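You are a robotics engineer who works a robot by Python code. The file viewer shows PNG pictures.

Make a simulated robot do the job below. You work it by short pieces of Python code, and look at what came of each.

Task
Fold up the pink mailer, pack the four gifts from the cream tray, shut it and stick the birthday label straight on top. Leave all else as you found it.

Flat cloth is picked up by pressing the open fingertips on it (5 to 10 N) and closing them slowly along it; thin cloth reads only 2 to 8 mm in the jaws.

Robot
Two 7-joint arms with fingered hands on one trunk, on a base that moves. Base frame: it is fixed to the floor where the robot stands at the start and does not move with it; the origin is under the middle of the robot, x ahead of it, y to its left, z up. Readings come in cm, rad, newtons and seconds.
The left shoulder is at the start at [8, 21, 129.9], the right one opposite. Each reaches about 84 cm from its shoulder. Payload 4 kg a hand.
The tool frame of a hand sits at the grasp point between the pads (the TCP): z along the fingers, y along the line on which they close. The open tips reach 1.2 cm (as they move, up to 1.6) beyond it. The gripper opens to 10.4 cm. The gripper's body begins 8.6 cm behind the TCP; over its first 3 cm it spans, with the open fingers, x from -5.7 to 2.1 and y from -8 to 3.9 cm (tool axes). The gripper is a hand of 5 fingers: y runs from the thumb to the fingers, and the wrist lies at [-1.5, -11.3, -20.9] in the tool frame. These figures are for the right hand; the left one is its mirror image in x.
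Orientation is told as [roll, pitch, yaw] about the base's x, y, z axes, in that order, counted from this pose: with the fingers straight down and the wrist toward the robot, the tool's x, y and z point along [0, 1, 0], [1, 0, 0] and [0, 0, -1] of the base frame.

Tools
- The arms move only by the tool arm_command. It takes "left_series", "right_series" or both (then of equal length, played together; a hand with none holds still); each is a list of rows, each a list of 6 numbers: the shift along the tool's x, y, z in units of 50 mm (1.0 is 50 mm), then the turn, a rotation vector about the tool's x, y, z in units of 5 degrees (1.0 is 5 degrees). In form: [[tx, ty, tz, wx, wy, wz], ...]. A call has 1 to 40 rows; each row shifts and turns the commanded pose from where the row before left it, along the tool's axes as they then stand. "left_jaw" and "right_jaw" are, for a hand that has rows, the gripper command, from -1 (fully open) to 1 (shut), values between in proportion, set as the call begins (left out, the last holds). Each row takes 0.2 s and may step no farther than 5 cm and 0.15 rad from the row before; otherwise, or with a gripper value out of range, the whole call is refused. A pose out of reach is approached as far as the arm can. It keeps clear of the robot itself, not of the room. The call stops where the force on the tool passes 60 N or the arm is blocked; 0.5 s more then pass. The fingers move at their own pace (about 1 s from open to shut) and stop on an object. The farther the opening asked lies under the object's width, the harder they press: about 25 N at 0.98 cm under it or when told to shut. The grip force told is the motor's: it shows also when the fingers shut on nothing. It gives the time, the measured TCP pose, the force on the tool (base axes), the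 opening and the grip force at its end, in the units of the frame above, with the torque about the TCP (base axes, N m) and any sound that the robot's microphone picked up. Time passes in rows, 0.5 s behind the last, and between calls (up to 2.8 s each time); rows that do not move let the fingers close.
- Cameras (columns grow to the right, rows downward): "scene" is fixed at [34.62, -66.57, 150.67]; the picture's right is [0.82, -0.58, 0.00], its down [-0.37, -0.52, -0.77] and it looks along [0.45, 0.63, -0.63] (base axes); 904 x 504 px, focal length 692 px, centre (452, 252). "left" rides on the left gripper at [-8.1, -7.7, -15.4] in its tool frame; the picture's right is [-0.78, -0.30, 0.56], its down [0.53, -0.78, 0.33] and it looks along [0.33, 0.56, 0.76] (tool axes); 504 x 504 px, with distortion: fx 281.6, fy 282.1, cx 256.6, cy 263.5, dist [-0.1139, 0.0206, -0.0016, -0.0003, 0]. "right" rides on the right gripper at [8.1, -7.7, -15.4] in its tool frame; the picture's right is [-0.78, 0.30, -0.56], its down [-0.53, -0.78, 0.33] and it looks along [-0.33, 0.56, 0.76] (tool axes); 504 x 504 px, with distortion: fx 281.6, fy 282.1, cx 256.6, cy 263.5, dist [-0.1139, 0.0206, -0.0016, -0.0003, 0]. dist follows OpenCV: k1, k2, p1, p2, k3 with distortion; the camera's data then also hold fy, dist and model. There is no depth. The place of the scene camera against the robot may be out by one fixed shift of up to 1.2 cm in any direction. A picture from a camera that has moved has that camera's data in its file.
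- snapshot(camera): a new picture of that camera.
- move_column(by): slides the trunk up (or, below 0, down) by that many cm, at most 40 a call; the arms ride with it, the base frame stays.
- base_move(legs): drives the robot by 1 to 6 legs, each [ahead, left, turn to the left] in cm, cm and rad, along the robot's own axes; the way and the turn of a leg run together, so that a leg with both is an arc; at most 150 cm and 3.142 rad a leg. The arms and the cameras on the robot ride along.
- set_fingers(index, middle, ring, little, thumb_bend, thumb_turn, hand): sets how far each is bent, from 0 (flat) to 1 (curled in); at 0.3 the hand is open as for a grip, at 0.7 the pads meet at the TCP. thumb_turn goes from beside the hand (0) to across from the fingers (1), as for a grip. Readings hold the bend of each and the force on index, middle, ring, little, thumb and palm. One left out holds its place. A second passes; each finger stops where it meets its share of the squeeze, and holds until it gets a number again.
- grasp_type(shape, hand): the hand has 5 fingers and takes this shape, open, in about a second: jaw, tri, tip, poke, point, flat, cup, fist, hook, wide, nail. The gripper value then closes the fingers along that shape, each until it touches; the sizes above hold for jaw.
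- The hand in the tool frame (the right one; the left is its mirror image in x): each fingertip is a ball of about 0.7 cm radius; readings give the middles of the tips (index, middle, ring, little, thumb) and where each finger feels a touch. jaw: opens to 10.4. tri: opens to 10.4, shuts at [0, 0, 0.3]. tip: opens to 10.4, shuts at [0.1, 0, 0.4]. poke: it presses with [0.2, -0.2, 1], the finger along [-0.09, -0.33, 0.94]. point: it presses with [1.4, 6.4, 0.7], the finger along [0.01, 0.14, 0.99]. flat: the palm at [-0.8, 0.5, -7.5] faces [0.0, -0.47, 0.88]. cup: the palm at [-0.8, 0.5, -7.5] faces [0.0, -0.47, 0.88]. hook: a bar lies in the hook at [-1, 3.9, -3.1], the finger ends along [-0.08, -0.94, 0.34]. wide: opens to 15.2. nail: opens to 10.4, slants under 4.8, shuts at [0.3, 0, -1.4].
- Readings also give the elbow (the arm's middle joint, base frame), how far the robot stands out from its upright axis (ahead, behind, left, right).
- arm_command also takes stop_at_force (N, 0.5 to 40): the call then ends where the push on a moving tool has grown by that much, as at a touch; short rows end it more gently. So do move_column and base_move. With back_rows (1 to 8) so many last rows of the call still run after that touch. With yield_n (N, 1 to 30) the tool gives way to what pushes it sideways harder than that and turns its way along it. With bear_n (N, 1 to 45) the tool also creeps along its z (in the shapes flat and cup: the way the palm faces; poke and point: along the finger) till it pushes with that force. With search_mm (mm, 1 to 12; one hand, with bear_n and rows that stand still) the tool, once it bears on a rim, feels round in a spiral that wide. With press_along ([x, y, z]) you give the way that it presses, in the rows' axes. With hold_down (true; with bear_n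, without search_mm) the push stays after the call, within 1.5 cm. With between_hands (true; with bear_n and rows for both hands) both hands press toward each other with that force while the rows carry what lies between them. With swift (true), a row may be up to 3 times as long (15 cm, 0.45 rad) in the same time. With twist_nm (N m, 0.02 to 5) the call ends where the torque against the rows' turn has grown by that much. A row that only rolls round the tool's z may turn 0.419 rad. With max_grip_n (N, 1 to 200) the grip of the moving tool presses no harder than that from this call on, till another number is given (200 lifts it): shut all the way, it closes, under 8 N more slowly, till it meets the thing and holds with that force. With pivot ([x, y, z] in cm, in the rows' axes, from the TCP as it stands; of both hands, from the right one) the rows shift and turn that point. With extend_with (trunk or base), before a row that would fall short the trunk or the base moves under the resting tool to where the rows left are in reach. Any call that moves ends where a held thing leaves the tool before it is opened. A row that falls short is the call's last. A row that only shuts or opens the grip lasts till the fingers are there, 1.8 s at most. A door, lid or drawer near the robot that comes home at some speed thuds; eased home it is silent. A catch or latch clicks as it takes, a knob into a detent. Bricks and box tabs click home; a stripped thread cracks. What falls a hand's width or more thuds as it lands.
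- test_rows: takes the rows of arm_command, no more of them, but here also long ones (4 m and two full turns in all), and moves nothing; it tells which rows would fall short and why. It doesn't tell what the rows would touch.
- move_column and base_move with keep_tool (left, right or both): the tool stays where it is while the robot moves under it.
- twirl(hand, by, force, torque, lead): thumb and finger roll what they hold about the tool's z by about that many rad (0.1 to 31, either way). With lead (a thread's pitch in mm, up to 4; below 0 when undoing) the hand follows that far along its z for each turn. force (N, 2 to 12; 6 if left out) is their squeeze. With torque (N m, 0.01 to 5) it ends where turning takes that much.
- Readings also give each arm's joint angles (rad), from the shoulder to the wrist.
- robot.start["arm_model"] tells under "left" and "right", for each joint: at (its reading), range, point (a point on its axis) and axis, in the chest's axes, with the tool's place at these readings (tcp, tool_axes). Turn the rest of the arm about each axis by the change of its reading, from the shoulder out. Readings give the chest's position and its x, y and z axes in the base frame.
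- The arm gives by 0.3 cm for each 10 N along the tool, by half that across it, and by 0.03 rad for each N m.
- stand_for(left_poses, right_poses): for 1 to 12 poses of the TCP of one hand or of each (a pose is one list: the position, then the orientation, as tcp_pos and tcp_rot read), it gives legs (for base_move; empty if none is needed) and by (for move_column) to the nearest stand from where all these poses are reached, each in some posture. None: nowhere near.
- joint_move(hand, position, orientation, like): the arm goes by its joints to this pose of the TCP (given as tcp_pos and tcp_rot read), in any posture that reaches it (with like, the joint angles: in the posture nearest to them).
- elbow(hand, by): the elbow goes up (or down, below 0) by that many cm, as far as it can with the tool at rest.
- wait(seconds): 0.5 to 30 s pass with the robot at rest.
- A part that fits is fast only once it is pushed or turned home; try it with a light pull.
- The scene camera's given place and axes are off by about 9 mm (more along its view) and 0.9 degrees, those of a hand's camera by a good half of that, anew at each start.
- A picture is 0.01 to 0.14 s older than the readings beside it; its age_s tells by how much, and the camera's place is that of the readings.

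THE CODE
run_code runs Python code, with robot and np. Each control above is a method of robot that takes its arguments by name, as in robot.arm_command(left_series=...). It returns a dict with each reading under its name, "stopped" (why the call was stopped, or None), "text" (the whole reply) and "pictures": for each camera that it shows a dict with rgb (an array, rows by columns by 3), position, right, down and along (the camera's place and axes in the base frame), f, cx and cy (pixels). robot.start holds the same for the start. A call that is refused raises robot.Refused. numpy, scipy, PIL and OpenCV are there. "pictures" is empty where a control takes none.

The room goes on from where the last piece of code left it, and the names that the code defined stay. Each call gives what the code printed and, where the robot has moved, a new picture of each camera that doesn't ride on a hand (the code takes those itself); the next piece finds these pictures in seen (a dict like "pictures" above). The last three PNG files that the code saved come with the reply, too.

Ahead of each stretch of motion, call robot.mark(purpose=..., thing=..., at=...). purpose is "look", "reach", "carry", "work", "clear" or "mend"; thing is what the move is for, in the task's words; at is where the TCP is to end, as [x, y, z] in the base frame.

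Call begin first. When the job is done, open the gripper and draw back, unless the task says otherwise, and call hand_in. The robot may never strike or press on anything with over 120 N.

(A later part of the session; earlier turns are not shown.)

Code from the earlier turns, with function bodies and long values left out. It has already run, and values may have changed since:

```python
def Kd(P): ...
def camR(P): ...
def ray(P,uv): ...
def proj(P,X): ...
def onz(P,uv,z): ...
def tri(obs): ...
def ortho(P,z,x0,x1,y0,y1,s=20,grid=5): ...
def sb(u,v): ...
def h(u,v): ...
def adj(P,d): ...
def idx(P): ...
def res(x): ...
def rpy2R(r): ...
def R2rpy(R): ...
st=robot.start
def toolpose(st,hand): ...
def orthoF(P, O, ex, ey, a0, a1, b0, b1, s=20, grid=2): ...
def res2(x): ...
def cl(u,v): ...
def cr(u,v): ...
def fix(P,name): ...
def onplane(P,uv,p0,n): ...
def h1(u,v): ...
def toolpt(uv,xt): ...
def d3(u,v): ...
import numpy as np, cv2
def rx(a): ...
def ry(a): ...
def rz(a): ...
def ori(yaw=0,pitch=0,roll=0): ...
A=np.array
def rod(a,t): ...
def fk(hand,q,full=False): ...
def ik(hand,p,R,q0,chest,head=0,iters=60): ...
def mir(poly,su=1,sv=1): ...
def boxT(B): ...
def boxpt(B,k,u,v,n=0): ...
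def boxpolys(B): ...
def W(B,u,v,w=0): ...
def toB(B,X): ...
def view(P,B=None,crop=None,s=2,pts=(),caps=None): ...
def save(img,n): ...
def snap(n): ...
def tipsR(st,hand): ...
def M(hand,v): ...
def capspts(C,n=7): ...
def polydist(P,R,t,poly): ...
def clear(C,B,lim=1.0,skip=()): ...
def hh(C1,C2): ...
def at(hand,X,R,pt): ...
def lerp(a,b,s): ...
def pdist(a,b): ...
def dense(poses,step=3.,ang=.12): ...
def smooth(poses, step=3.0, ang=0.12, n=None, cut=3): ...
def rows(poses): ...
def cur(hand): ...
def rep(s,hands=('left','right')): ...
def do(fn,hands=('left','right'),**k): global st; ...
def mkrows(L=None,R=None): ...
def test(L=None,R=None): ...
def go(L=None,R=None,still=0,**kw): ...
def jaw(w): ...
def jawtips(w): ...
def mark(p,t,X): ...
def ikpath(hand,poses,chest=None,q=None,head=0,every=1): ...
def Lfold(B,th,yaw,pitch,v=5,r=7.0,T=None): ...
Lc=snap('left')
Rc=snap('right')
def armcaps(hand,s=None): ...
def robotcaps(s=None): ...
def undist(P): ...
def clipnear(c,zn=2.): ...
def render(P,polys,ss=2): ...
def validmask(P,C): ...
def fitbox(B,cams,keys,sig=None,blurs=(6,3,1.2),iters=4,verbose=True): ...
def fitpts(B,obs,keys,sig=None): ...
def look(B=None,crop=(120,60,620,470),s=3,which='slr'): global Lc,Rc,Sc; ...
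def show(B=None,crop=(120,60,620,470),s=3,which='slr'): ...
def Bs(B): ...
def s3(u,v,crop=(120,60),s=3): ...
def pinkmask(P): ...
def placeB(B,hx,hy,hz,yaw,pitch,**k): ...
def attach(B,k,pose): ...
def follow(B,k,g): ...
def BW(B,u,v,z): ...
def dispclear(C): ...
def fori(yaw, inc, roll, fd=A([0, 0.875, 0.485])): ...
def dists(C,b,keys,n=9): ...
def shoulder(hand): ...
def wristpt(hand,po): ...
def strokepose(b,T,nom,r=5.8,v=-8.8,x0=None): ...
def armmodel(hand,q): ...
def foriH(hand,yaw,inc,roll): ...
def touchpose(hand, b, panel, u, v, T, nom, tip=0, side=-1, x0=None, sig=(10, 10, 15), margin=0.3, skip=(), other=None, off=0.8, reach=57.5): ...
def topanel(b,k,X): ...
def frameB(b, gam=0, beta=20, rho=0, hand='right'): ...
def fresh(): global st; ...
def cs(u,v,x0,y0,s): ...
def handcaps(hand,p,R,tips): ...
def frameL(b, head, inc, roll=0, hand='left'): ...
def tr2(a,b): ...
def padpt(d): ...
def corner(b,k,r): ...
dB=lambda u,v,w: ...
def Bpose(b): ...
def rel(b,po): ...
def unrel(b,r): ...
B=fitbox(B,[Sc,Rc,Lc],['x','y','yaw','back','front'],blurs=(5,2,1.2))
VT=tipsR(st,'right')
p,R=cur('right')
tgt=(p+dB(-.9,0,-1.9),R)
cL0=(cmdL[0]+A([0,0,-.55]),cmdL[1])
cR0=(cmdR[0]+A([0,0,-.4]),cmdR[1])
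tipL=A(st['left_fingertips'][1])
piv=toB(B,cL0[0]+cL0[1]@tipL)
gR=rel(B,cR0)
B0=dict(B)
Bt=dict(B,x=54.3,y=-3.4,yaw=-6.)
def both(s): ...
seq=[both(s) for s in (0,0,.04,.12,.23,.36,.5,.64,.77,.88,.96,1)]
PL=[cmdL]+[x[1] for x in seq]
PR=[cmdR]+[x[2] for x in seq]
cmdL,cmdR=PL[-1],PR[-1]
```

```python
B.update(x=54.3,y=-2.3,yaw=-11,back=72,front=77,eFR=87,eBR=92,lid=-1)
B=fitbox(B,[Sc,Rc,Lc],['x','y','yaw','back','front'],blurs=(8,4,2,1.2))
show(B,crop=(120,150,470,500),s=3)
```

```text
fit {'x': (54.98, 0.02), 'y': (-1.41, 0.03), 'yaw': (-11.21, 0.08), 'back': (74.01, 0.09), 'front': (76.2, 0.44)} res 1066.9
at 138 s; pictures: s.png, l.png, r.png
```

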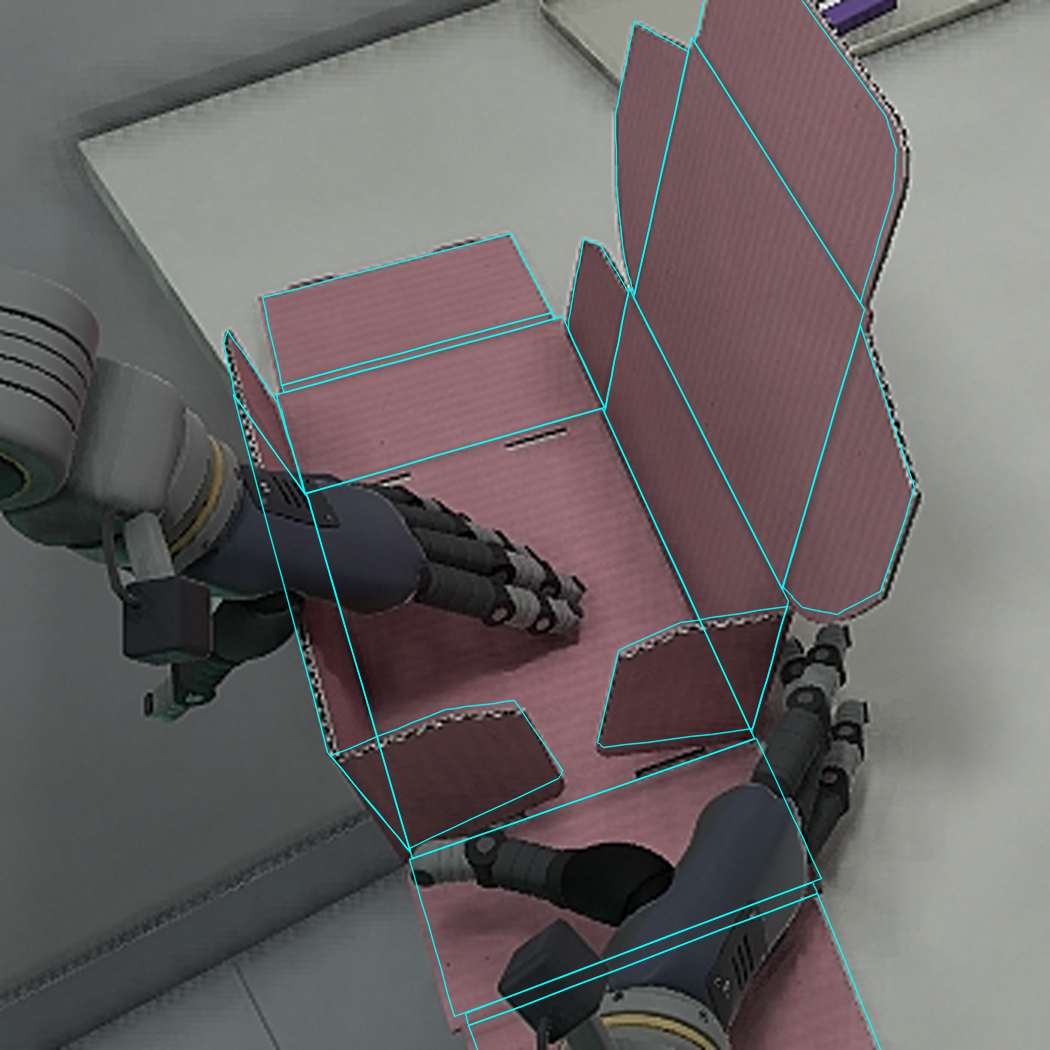

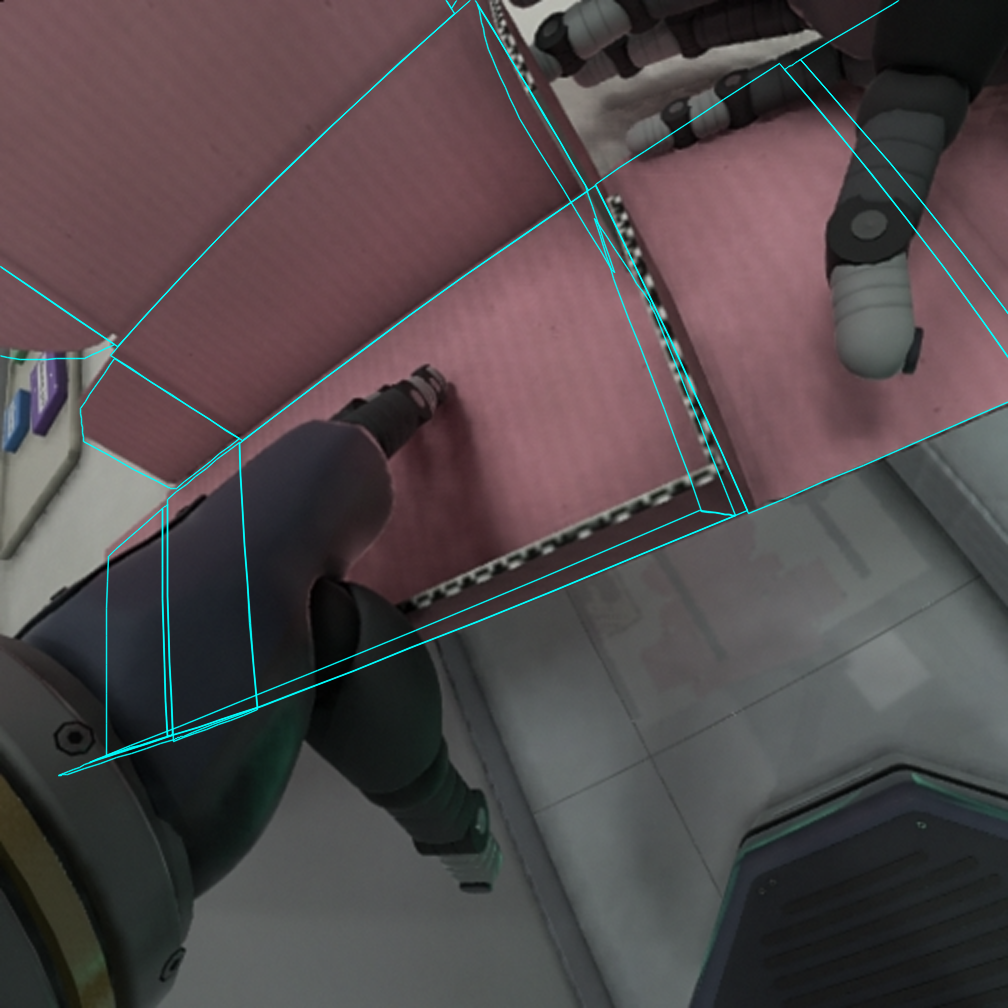

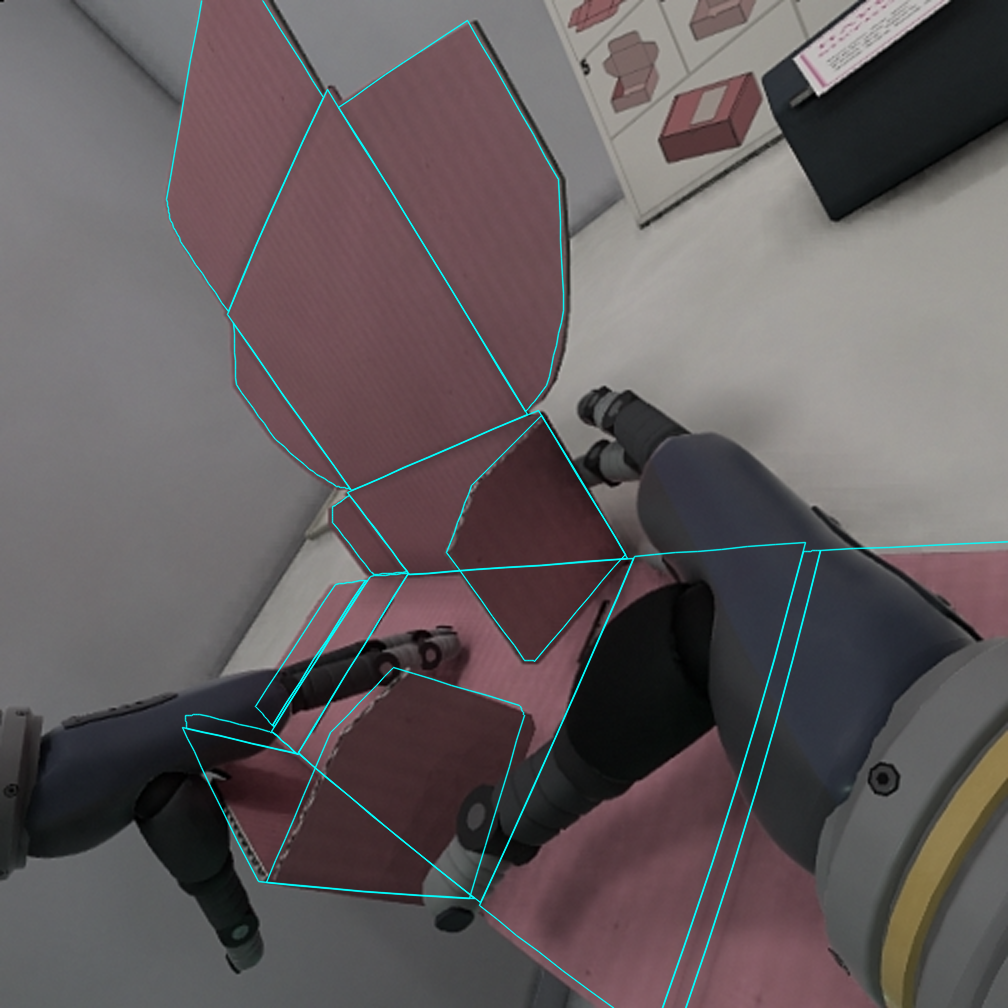

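```python
B.update(x=55.0,y=-1.55,yaw=-11.2,back=74,front=79.5,eFR=86,eBR=92)
def att(b,k,po): Rk,tk=boxT(b)[k]; return Rk.T@(po[0]-tk),Rk.T@po[1]
def fol(b,k,g): Rk,tk=boxT(b)[k]; return tk+Rk@g[0],Rk@g[1]
b90=dict(B,back=90)
gE=att(b90,'back',(W(B,7.4,12.8,5.3),frameB(B,-8,16,0,'left')))
E0=fol(B,'back',gE); E90=fol(b90,'back',gE)
Tj=jawtips(5.5)
print(clear(handcaps('left',*E0,Tj),B,1.2)); print(clear(handcaps('left',*E90,jawtips(.25)),b90,1.2))
pl,Rl=cur('left'); TLf=tipsR(st,'left')
up=(pl+A([-.5,.5,7]),Rl); preE=(E0[0]-E0[1][:,2]*9+A([0,0,.5]),E0[1])
mid1=(W(B,-8,13,13.5),lerp(up,preE,.35)[1]); mid2=(W(B,0,23,11),lerp(up,preE,.75)[1])
P1=smooth([cmdL,up,mid1,mid2],3,.13,cut=1); P2=smooth([mid2,preE,E0],1.8,.1,cut=1)
for i,po in enumerate(P1): print(i,clear(handcaps('left',*po,TLf),B,1.0))
for i,po in enumerate(P2): print(i,clear(handcaps('left',*po,Tj),B,1.0),clear(handcaps('left',*po,TLf),B,1.0) if i<4 else '')
q=ikpath('left',P1+P2[1:]+[E90],every=4)
print([(n,np.round(a),np.round(b_)) for n,a,b_,r in armmodel('left',q)] if True else '')
test(L=P1+P2[1:]+[E90])
```

```text
[('eBL', 'mid1', 1.0), ('table', 'lit3', 0.04)]
[('back', 'thumb3', 0.63), ('eBL', 'lit3', -0.02), ('oL', 'lit3', 0.93), ('table', 'lit3', 1.0)]
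0 [('base', 'mid3', -0.41), ('front', 'lit1', -0.23), ('table', 'mid3', -0.2)]
1 [('base', 'mid3', 0.97), ('front', 'lit1', 0.14)]
2 []
3 []
4 []
5 []
6 []
7 []
8 []
9 []
10 []
11 []
12 []
13 []
14 []
15 []
0 [] []
1 [] []
2 [] []
3 [] []
4 [] 
5 [] 
6 [] 
7 [] 
8 [] 
9 [] 
10 [('table', 'lit3', 0.69)] 
11 [('table', 'lit3', 0.24)] 
12 [('table', 'lit3', 0.04)] 
0 e 0.01 q [-0.53  0.45 -0.19  1.67 -0.22 -1.74  0.6 ] elb [20. 16. 83.] wr [ 38.  -1. 101.]
4 e 0.0 q [-0.58  0.57  0.01  1.83 -0.23 -1.95  0.45] elb [22. 13. 85.] wr [ 38.   3. 109.]
8 e 0.03 q [-0.79  0.85  0.9   1.91 -0.35 -1.99 -0.16] elb [24.  4. 90.] wr [ 41.  18. 111.]
12 e 0.0 q [-0.45  1.14  1.27  1.57 -0.33 -1.98 -0.41] elb [34.  7. 98.] wr [ 48.  32. 107.]
16 e 0.0 q [-0.19  1.15  1.3   1.22 -0.16 -1.91 -0.31] elb [36. 14. 99.] wr [ 52.  39. 102.]
20 e 0.0 q [-0.07  1.15  1.35  0.84 -0.02 -1.7  -0.19] elb [37. 17. 99.] wr [58. 39. 96.]
24 e 0.0 q [-0.2   1.1   1.4   0.85  0.03 -1.6  -0.18] elb [36. 14. 97.] wr [58. 33. 93.]
28 e 0.0 q [-0.34  0.99  1.51  0.97  0.28 -1.59 -0.45] elb [33. 11. 95.] wr [55. 31. 88.]
[('upper', array([ 10.,  21., 111.]), array([33., 11., 95.])), ('elb', array([33., 11., 95.]), array([39., 18., 93.])), ('fore', array([39., 18., 93.]), array([55., 31., 88.])), ('wr', array([53., 31., 84.]), array([56., 30., 91.]))]
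TEST: every row is in reach
left fingertips at the last pose, as now bent (base frame): [[74.7, 11.1, 85.2], [75.7, 11.1, 83.2], [74.8, 12.1, 80.9], [72.7, 14.0, 79.2], [58.6, 11.5, 80.4]]
at 138 s; pictures: scene
```

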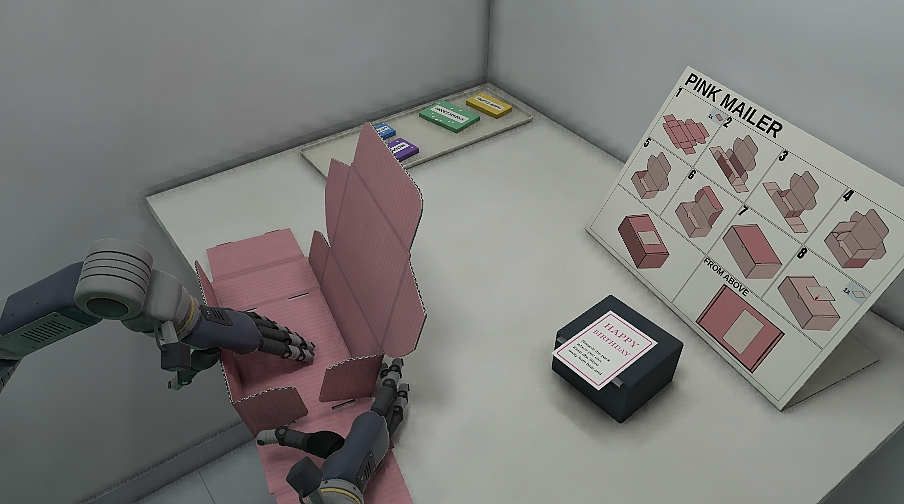

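```python
E0=(boxpt(B,'back',7.4+5.7,12.8,0),rz(B['yaw'])@ry(9)@frameB(dict(yaw=0),-8,17,0,'left'))
print(np.round(toB(B,E0[0]),2),clear(handcaps('left',*E0,jawtips(5.)),B,1.2))
preE=(E0[0]-E0[1][:,2]*8+A([0,0,.3]),E0[1])
up=(pl+A([-.3,.3,7]),Rl); mid1=(W(B,-7,12,13),lerp(up,preE,.35)[1]); mid2=(W(B,2,21,11),lerp(up,preE,.78)[1])
full=smooth([cmdL,up,mid1,mid2,preE],3.2,.14,cut=1); P2=smooth([preE,E0],1.8,.1,cut=0)
print(len(full),[clear(handcaps('left',*po,TLf if i<6 else jawtips(5.)),B,1.) for i,po in enumerate(full)],[clear(handcaps('left',*po,TLf),B,1.) for po in full[5:10]])
mark('reach','back wall of the pink mailer',E0[0])
go(L=full[:6])
go(L=full[5:],left_jaw=jaw(5.))
look(B,crop=(100,100,470,470),s=3,which='sl')
```

```text
[ 8.97 12.8   5.48] [('eBL', 'mid1', 1.12), ('table', 'lit3', 0.77)]
17 [[('base', 'mid3', -0.41), ('front', 'lit1', -0.23), ('table', 'mid3', -0.2)], [('front', 'lit1', 0.24)], [], [], [], [], [], [], [], [], [], [], [], [], [], [], []] [[], [], [], [], []]
t 139.8 stopped: None
  left p [47.42, 2.81, 87.59] rpy [-9.2  9.7 -1.4] F [-0.4, -0.2, 0.7] w 15.33 ff [0.0, 0.1, 0.0, 0.0, 0.1, 0.1] elb [24.12, 15.16, 84.95] q [-0.39  0.58 -0.04  1.87 -0.05 -1.96  0.44]
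  > right_touch: [-, [-1.11, 7.34, -0.19], -, [-4.69, 5.65, -1.74], -]
  > left joints allow a turn about the tool's z of: [3.665, -0.175]
  err left [0.03 0.   0.06] 0.6
t 142.5 stopped: None
  left p [67.12, 16.53, 86.44] rpy [-72.    9.3  -3.1] F [0.3, -0.3, -0.4] w 4.93 ff [0.1, 0.0, 0.0, 0.0, 0.0, 0.0] elb [32.4, 21.94, 90.53] q [ 0.09  0.88  0.62  0.82  0.76 -1.53 -0.02]
  > right_touch: [-, [-1.05, 7.21, -0.08], -, [-4.66, 5.62, -1.8], -]
  > left joints allow a turn about the tool's z of: [0.698, -1.396]
  err left [ 0.03 -0.3   0.03] 0.4
at 142 s; pictures: scene, s.png, l.png
```

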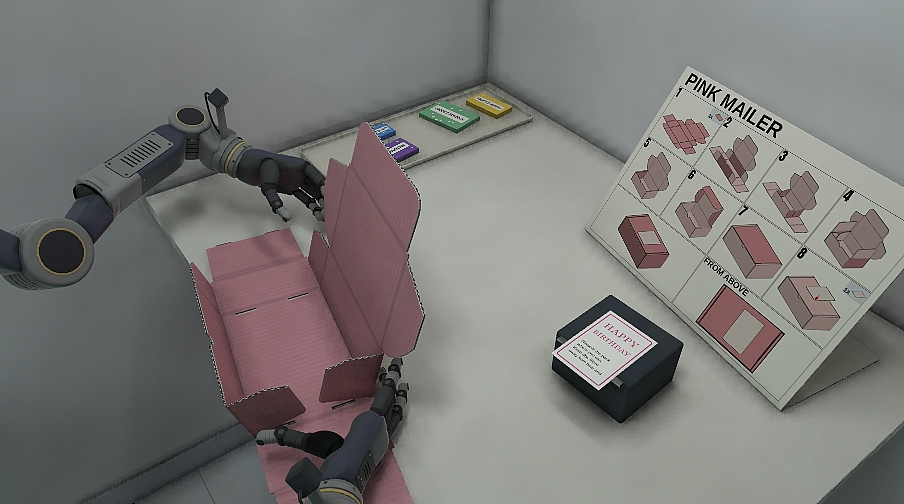

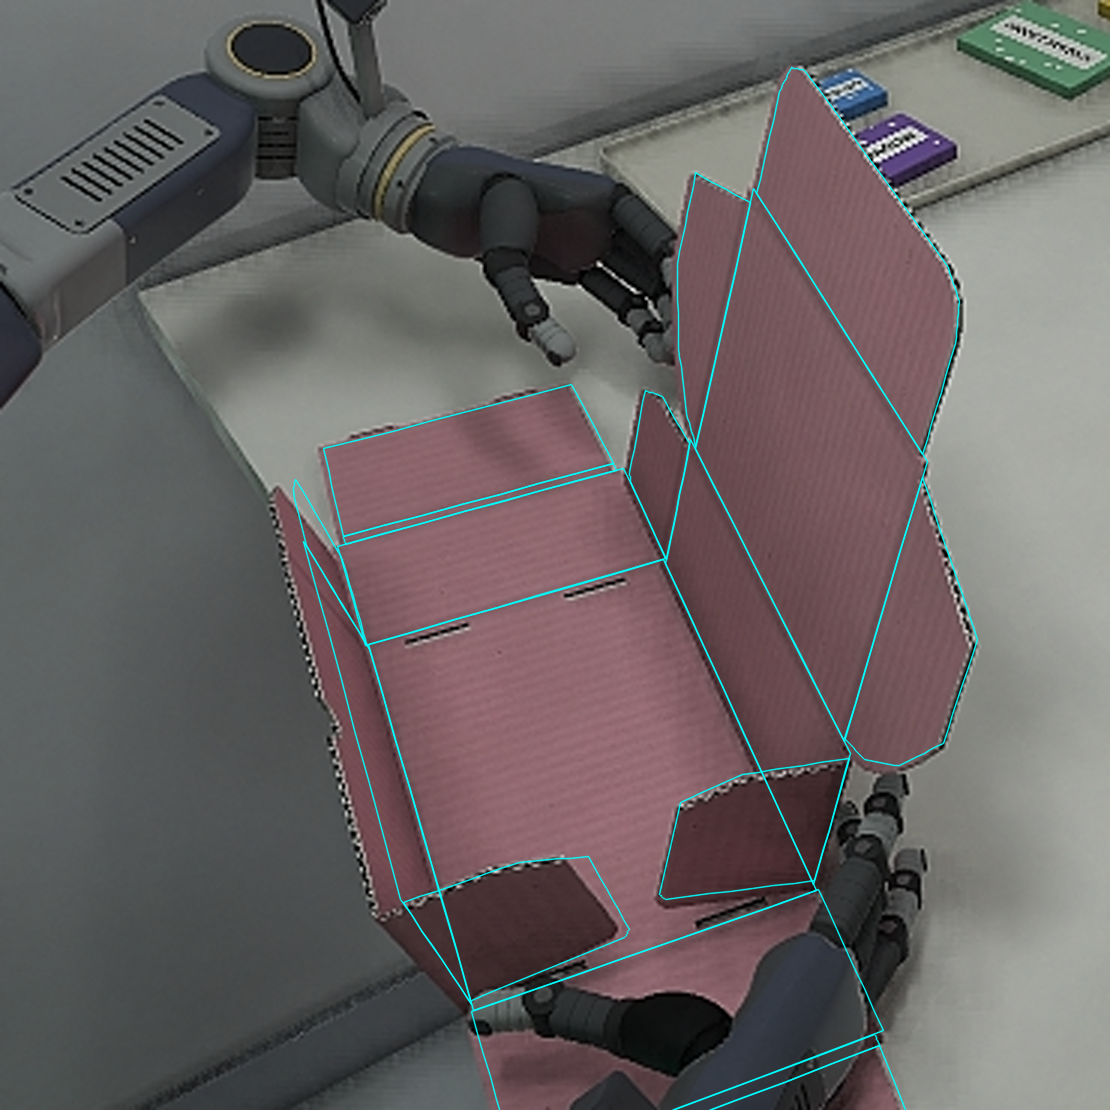

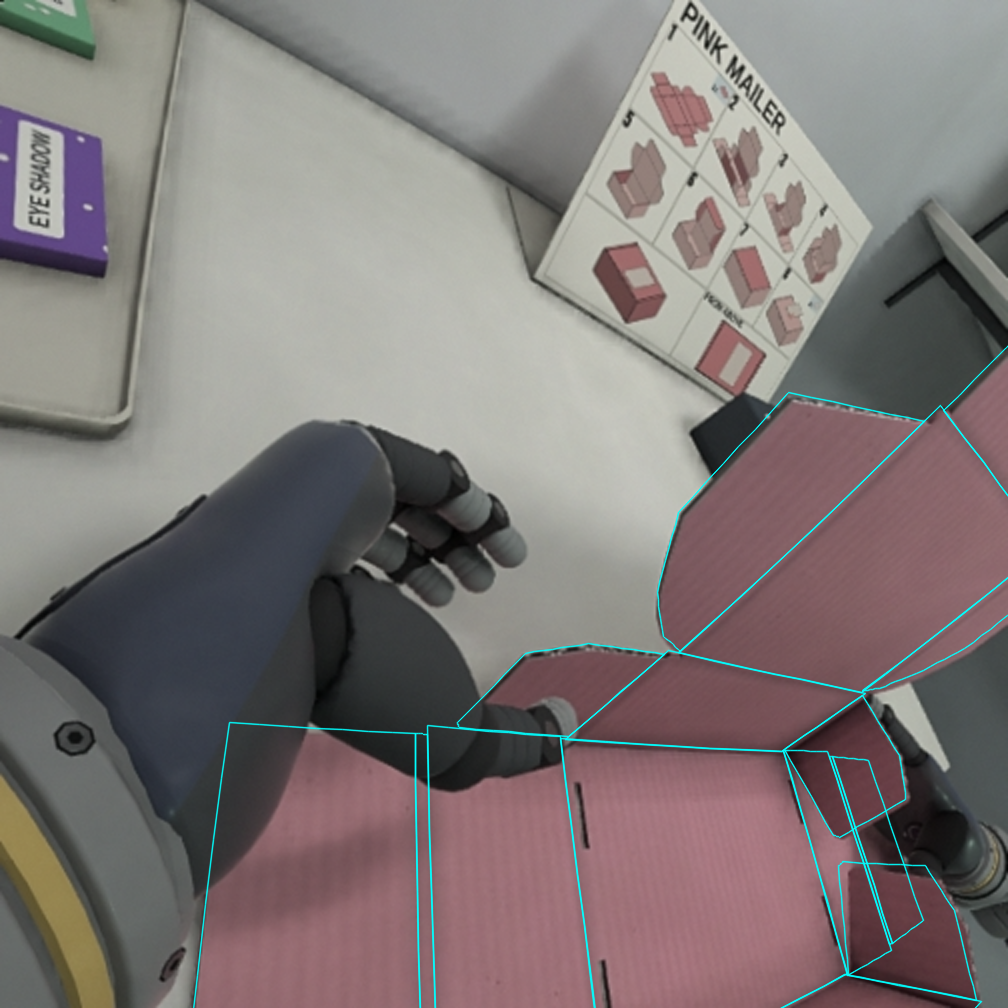

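```python
B['front']=72.5
go(L=P2)
go(L=[E0,E0],left_jaw=1,max_grip_n=20); cmdL=E0
print(st['left_fingertips'],st['left_finger_force'],st['right_ft_force'])
look(B,crop=(100,100,470,470),s=3,which='sl')
```

```text
t 144.2 stopped: None
  left p [66.41, 9.09, 83.34] rpy [-71.9   9.3  -3.1] F [0.0, 0.1, -1.0] w 4.93 ff [0.0, 0.2, 0.0, 0.0, 0.1, 0.0] elb [29.7, 17.98, 88.45] q [-0.1   0.76  0.63  0.92  0.8  -1.4   0.01]
  > right_touch: [-, [-1.12, 7.22, -0.08], -, [-4.69, 5.61, -1.76], -]
  > left joints allow a turn about the tool's z of: [0.873, -1.571]
  err left [ 0.12 -0.17 -0.29] 0.4
t 146.9 stopped: None
  left p [66.36, 9.05, 83.3] rpy [-72.    9.4  -3.2] F [-1.5, -0.8, 0.0] w 0.03 ff [9.3, 4.1, 1.9, 0.3, 16.1, 0.0] elb [29.7, 17.98, 88.45] q [-0.1   0.76  0.63  0.92  0.8  -1.4   0.01]
  > left_mean force: [-0.2, 0.06, 0.14]
  > left_touch: [[-0.68, 0.1, 0.29], [1.13, -0.13, 0.24], [2.75, -0.29, -0.04], [4.2, -0.22, -1.35], [-0.03, -0.32, 0.29]]
  > right_mean force: [-1.51, 0.68, 10.98]
  > right_touch: [-, [-1.1, 7.44, -0.25], -, [-4.73, 5.67, -1.8], -]
  > left joints allow a turn about the tool's z of: [0.873, -1.571]
  err left [ 0.07 -0.21 -0.33] 0.5
[[-0.66, 0.53, 0.41], [1.09, 0.41, 0.28], [2.75, 0.26, 0.12], [4.29, 0.49, -1.21], [0.0, -0.85, 0.2]] 19.9 [-0.7, 1.0, 11.1]
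at 147 s; pictures: scene, s.png, l.png
```

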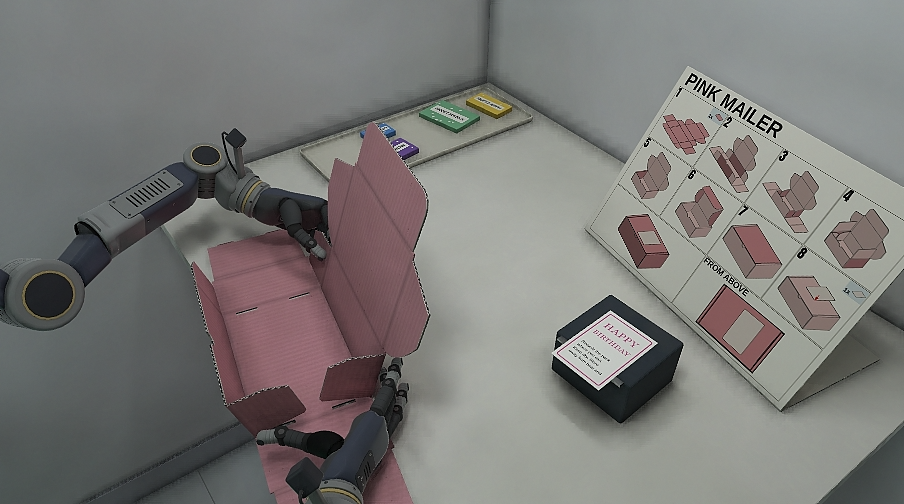

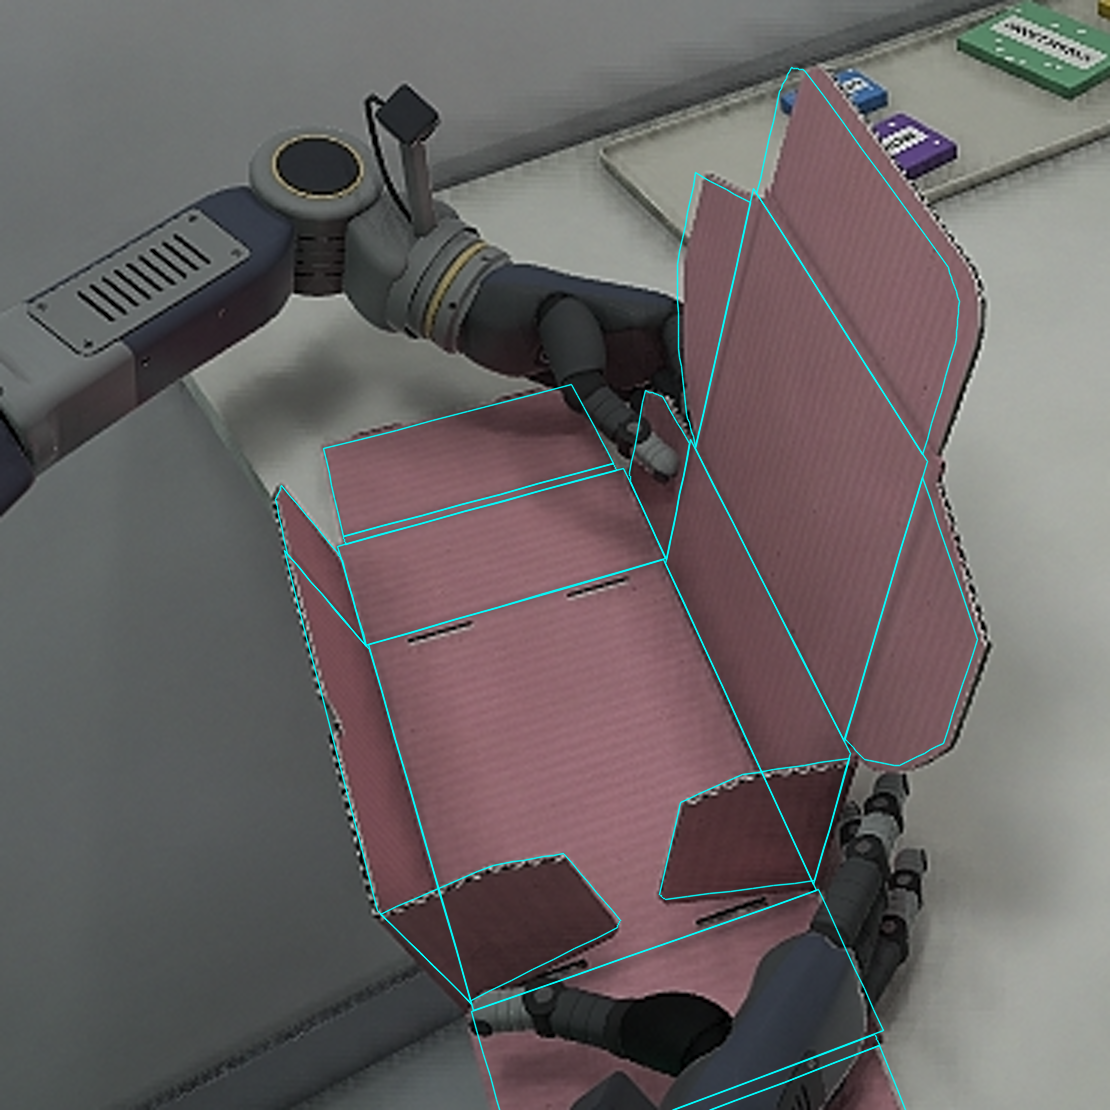

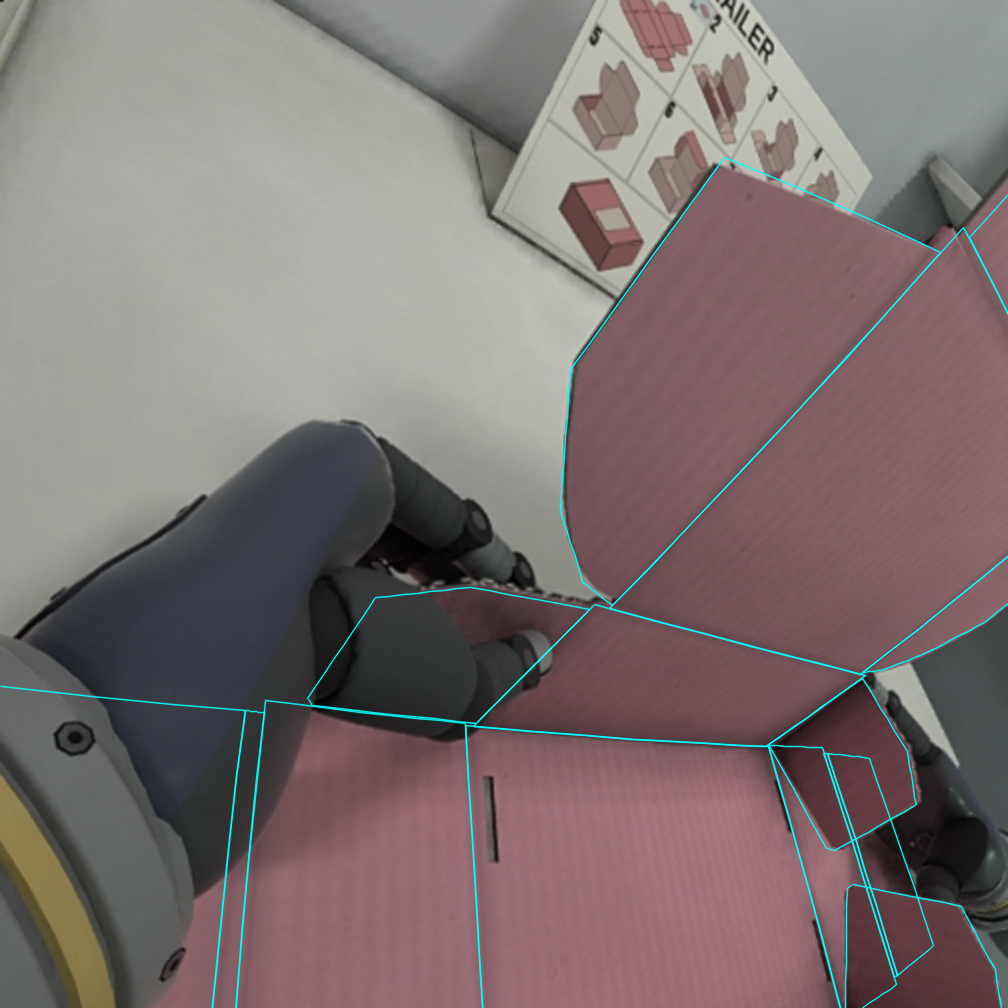

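```python
B.update(back=73,x=55.05)
gE=att(B,'back',cmdL); seq=[cmdL]
for th,dz in ((73,.15),(77,.25),(82,.3),(87,.33),(89.5,.35)):
    po=fol(dict(B,back=th),'back',gE); seq.append((po[0]-A([0,0,dz]),po[1]))
mark('work','back wall of the pink mailer',seq[-1][0])
go(L=seq); cmdL=seq[-1]
print(st['left_fingertips'],st['right_ft_force'])
B['back']=89.5
look(None,which=''); B=fitbox(B,[Sc,Rc,Lc],['x','y','yaw','back','front'],blurs=(4,2,1.2)); show(B,crop=(100,100,470,470),s=3,which='sr')
```

```text
t 148.5 stopped: None
  left p [64.92, 9.36, 83.38] rpy [-74.   -7.   -3.1] F [0.4, -1.3, 0.7] w 0.0 ff [14.7, 3.8, 1.5, 0.0, 19.6, 0.1] elb [27.1, 17.39, 86.53] q [-0.13  0.66  0.71  0.97  1.03 -1.36 -0.31]
  > left_touch: [[-1.01, 0.03, 0.28], [1.04, -0.19, 0.21], [2.6, -0.44, -0.05], -, [-0.17, -0.28, 0.32]]
  > right_touch: [-, -, -, [-5.16, 3.35, -5.8], -]
  > left joints allow a turn about the tool's z of: [0.698, -2.094]
  err left [ 0.22 -0.22 -0.11] 0.4
[[-0.89, 0.52, 0.42], [0.99, 0.34, 0.3], [2.64, -0.02, 0.04], [4.31, 0.27, -1.2], [-0.31, -0.81, 0.29]] [-2.0, 1.1, 9.7]
fit {'x': (54.72, 0.02), 'y': (-1.71, 0.02), 'yaw': (-11.33, 0.07), 'back': (85.07, 0.08), 'front': (75.58, 0.3)} res 749.9
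at 148 s; pictures: scene, s.png, r.png
```

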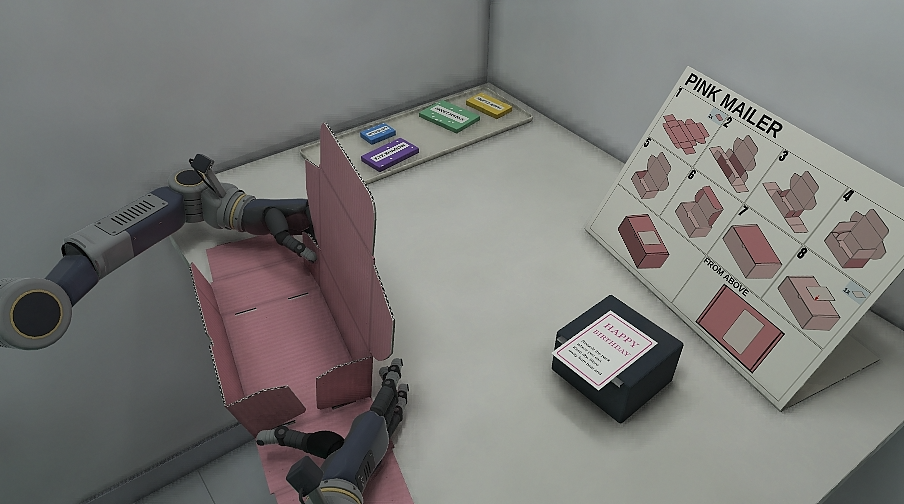

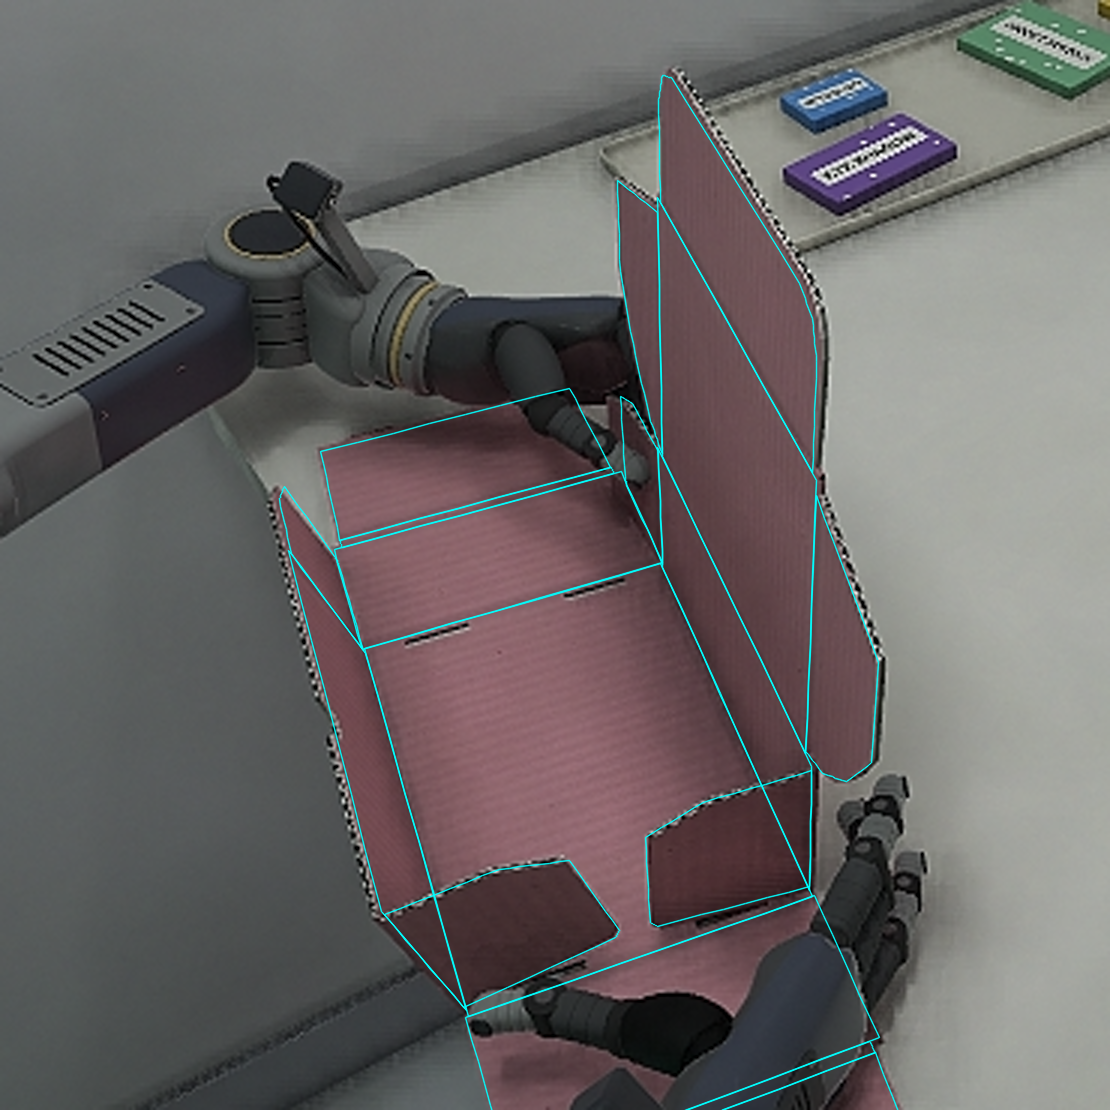

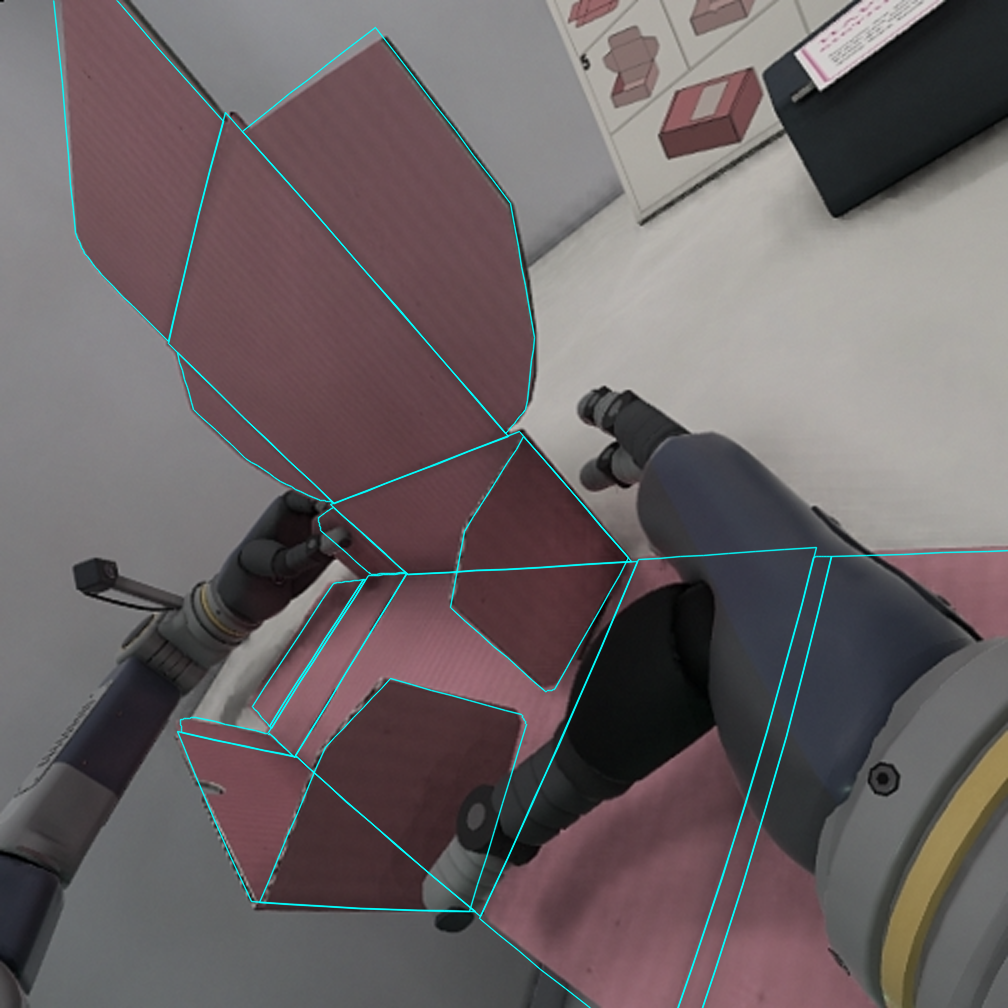

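```python
B.update(x=54.9,y=-1.62,yaw=-11.25,back=86,front=73.5)
c2=(cmdL[0]+dB(-.3,0,-.5),cmdL[1])
go(L=dense([cmdL,c2],.2),still=2); cmdL=c2
do('set_fingers',index=0,middle=0,ring=0,hand='right',hands=('left',))
print(st['left_fingertips'],st['right_fingertips'])
look(None,which=''); B=fitbox(B,[Sc,Rc,Lc],['x','y','yaw','back','front'],blurs=(4,2,1.2))
```

```text
t 150.0 stopped: None
  left p [64.65, 9.47, 83.2] rpy [-74.2  -7.3  -3.1] F [2.0, -1.8, 9.2] w 0.0 ff [11.8, 5.8, 2.2, 0.0, 18.3, 0.1] elb [26.92, 17.17, 86.28] q [-0.13  0.65  0.71  0.97  1.04 -1.37 -0.32]
  > left_mean force: [2.0, -1.65, 8.8]
  > left_touch: [[-0.9, 0.13, 0.31], [1.1, -0.28, 0.21], [2.52, -0.38, -0.1], -, [-0.31, -0.37, 0.34]]
  > right_mean force: [1.52, 0.33, 8.94]
  > right_touch: [-, -, -, [-5.13, 3.2, -5.49], -]
  > left joints allow a turn about the tool's z of: [0.698, -2.094]
  err left [ 0.25 -0.17  0.21] 0.2
t 151.4 stopped: None
  left p [64.7, 9.42, 83.22] rpy [-74.   -7.3  -3. ] F [2.4, -1.1, 8.1] w 0.0 ff [11.2, 7.6, 2.1, 0.0, 19.3, 0.0] elb [26.71, 17.5, 86.72] q [-0.14  0.65  0.71  0.97  1.04 -1.36 -0.32]
  > left_mean force: [2.74, -1.6, 8.75]
  > left_touch: [[-0.41, 0.22, 0.31], [0.99, -0.04, 0.27], [2.59, -0.53, -0.13], -, [-0.12, -0.23, 0.19]]
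  > right_mean force: [0.09, 0.29, 9.61]
  > right_touch: [-, -, -, [-4.88, 4.92, -3.29], -]
[[-0.39, 0.61, 0.39], [1.1, 0.28, 0.29], [2.77, -0.01, 0.04], [4.31, 0.27, -1.2], [-0.18, -0.7, 0.13]] [[1.18, 9.58, -2.47], [-1.1, 10.54, -1.87], [-3.4, 9.7, -2.4], [-4.31, 5.82, -1.98], [0.01, -8.38, -1.48]]
fit {'x': (54.68, 0.02), 'y': (-1.7, 0.02), 'yaw': (-11.33, 0.07), 'back': (85.74, 0.08), 'front': (75.73, 0.31)} res 736.4
at 151 s; pictures: scene
```

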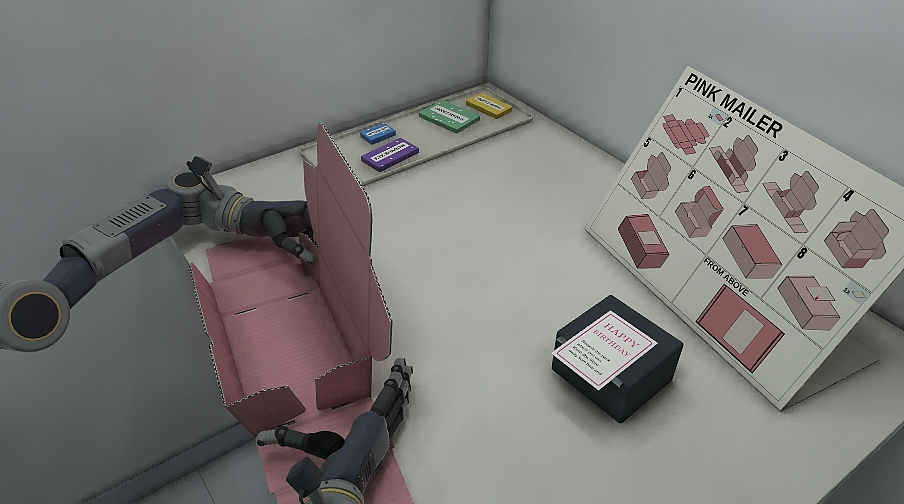

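```python
B.update(x=54.85,y=-1.62,yaw=-11.25,back=87,front=73.5,lid=-1,eBL=4)
show(B,crop=(180,200,440,470),s=4,which='sr')
FT=A([[1.18,9.62,-2.45],[-1.1,10.58,-1.95],[-3.35,9.75,-2.4],[-4.31,5.82,-1.98],[0.01,-8.38,-1.48]])
def sideB(b,al,ps,sd='R',share=.5): return dict(b,**{'o'+sd:al,'s'+sd:ps*share,'i'+sd:ps*(1-share)})
def rollpose(b,al,ps,u,hd_,inc,r=5.8,off=.88,ro=0,hand='right',T=None):
    sd='R' if hand=='right' else 'L'; sg=-1 if hand=='right' else 1; T=FT if T is None else T
    bb=sideB(b,al,ps,sd); return bb,at(hand,boxpt(bb,'i'+sd,u,sg*(19.9+r),-off),fori(b['yaw']-sg*hd_,inc,-sg*ro),T[1])
KK=[rollpose(B,*k) for k in ((-5,0,-2.7,52,-5),(0,0,-2.6,52,-5),(20,0,-2.3,54,-7),(45,0,-1,58,-10),(70,0,1,62,-12),(86,0,2,65,-12))]
p,R=cur('right')
def tipat(u,v,h_,Rr): return at('right',W(B,u,v,h_),Rr,FT[1])
R0_=KK[0][1][1]
W1=(cmdR[0]+dB(-.5,-2,3.5),cmdR[1]); W2=tipat(0,-27,9.5,lerp(W1,KK[0][1],.3)[1]); W3=tipat(-5,-32,3.5,lerp(W1,KK[0][1],.8)[1]); W4=tipat(-6,-30.5,-2.2,R0_)
PA=smooth([cmdR,W1,W2,W3,W4,KK[0][1]],2.8,.14,cut=1); print(len(PA))
for i,po in enumerate(PA): print(i,np.round(toB(B,po[0]+po[1]@FT[1]),1),clear(handcaps('right',*po,FT),B,1.0))
for bb,po in KK: print(bb['oR'],clear(handcaps('right',*po,FT),bb,1.0))
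PB=smooth([k[1] for k in KK],1.8,.08,cut=0)
ikpath('right',PA+PB[1:],every=4); test(R=(PA+PB[1:])[::2]+[PB[-1]])
```

```text
20
0 [ 12.1 -12.5   3.2] [('oR', 'lit2', -0.79), ('sR', 'lit1', -0.69), ('iR', 'palm', -0.7), ('table', 'lit2', -0.58)]
1 [ 11.9 -13.1   4.3] [('oR', 'lit2', 0.37), ('sR', 'lit1', 0.44), ('iR', 'palm', 0.46), ('table', 'lit2', 0.58)]
2 [ 11.3 -14.7   6.5] []
3 [  9.7 -16.7   7.2] []
4 [  7.9 -18.6   7.6] []
5 [  6.2 -20.6   8.1] []
6 [  4.4 -22.5   8.5] []
7 [  2.6 -24.4   8.9] []
8 [  0.7 -26.3   9.3] []
9 [ -0.5 -27.8   8.9] []
10 [ -1.3 -28.8   7.9] []
11 [ -2.2 -29.7   6.9] []
12 [ -3.1 -30.6   5.8] []
13 [ -4.2 -31.4   4.5] []
14 [ -5.1 -31.8   2.8] []
15 [ -5.5 -31.2   0.5] []
16 [ -5.7 -30.3  -1.9] []
17 [ -4.3 -28.   -2.2] []
18 [ -3.2 -26.3  -2.1] []
19 [ -2.7 -25.6  -2.1] []
-5 [('iR', 'idx2', -0.27)]
0 [('iR', 'idx2', -0.15)]
20 [('iR', 'idx3', 0.07)]
45 [('iR', 'idx3', 0.01)]
70 [('iR', 'idx3', 0.03)]
86 [('iR', 'mid3', 0.08)]
0 e 0.01 q [ 1.32  0.62 -1.53  1.33  2.21 -0.84 -0.21] elb [ 13. -39.  87.] wr [ 42. -35.  83.]
4 e 0.0 q [ 1.62  0.72 -1.65  1.53  2.18 -0.94 -0.22] elb [  7. -41.  89.] wr [ 37. -40.  88.]
8 e 0.03 q [ 1.85  1.18 -2.04  1.63  2.75 -0.91 -0.85] elb [  1. -48. 101.] wr [ 29. -47.  90.]
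9 e 0.36 q [ 1.85  1.25 -2.11  1.62  2.84 -0.92 -1.06] elb [  1. -48. 103.] wr [ 28. -48.  90.]
10 e 0.87 q [ 1.85  1.26 -2.13  1.59  2.84 -0.93 -1.22] elb [  1. -48. 103.] wr [ 27. -48.  89.]
11 e 1.45 q [ 1.85  1.26 -2.16  1.56  2.84 -0.93 -1.38] elb [  1. -48. 103.] wr [ 27. -49.  88.]
12 e 2.09 q [ 1.85  1.26 -2.19  1.53  2.84 -0.94 -1.55] elb [  1. -48. 103.] wr [ 26. -49.  87.]
13 e 2.8 q [ 1.85  1.25 -2.22  1.49  2.84 -0.94 -1.73] elb [  1. -48. 103.] wr [ 25. -50.  86.]
14 e 3.32 q [ 1.85  1.23 -2.25  1.46  2.84 -0.94 -1.9 ] elb [  1. -48. 102.] wr [ 25. -50.  84.]
15 e 3.36 q [ 1.85  1.17 -2.27  1.41  2.84 -0.91 -2.07] elb [  1. -48. 101.] wr [ 24. -49.  82.]
16 e 3.28 q [ 1.85  1.11 -2.29  1.37  2.84 -0.88 -2.24] elb [  1. -47.  99.] wr [ 24. -48.  80.]
17 e 1.95 q [ 1.85  1.07 -2.28  1.39  2.84 -0.81 -2.23] elb [  1. -47.  98.] wr [ 25. -47.  79.]
18 e 0.75 q [ 1.85  1.05 -2.27  1.41  2.84 -0.75 -2.22] elb [  1. -46.  98.] wr [ 25. -46.  80.]
20 e 0.23 q [ 1.85  1.06 -2.26  1.45  2.84 -0.72 -2.19] elb [  1. -46.  98.] wr [ 26. -45.  80.]
24 e 0.0 q [ 1.83  1.16 -2.18  1.58  2.84 -0.72 -2.08] elb [  1. -48. 100.] wr [ 28. -45.  86.]
28 e 0.0 q [ 1.72  1.19 -2.08  1.64  2.83 -0.7  -1.97] elb [  4. -49. 101.] wr [ 31. -44.  89.]
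32 e 0.0 q [ 1.55  1.2  -1.99  1.66  2.83 -0.63 -1.87] elb [  9. -49. 101.] wr [ 36. -40.  92.]
34 e 0.01 q [ 1.49  1.2  -1.97  1.66  2.83 -0.61 -1.85] elb [ 11. -49. 101.] wr [ 37. -39.  92.]
TEST: every row is in reach
right fingertips at the last pose, as now bent (base frame): [[51.8, -14.6, 92.1], [54.3, -15.0, 92.3], [55.5, -17.1, 92.1], [54.7, -19.9, 89.2], [45.1, -25.7, 79.5]]
at 151 s; pictures: scene, s.png, r.png
```

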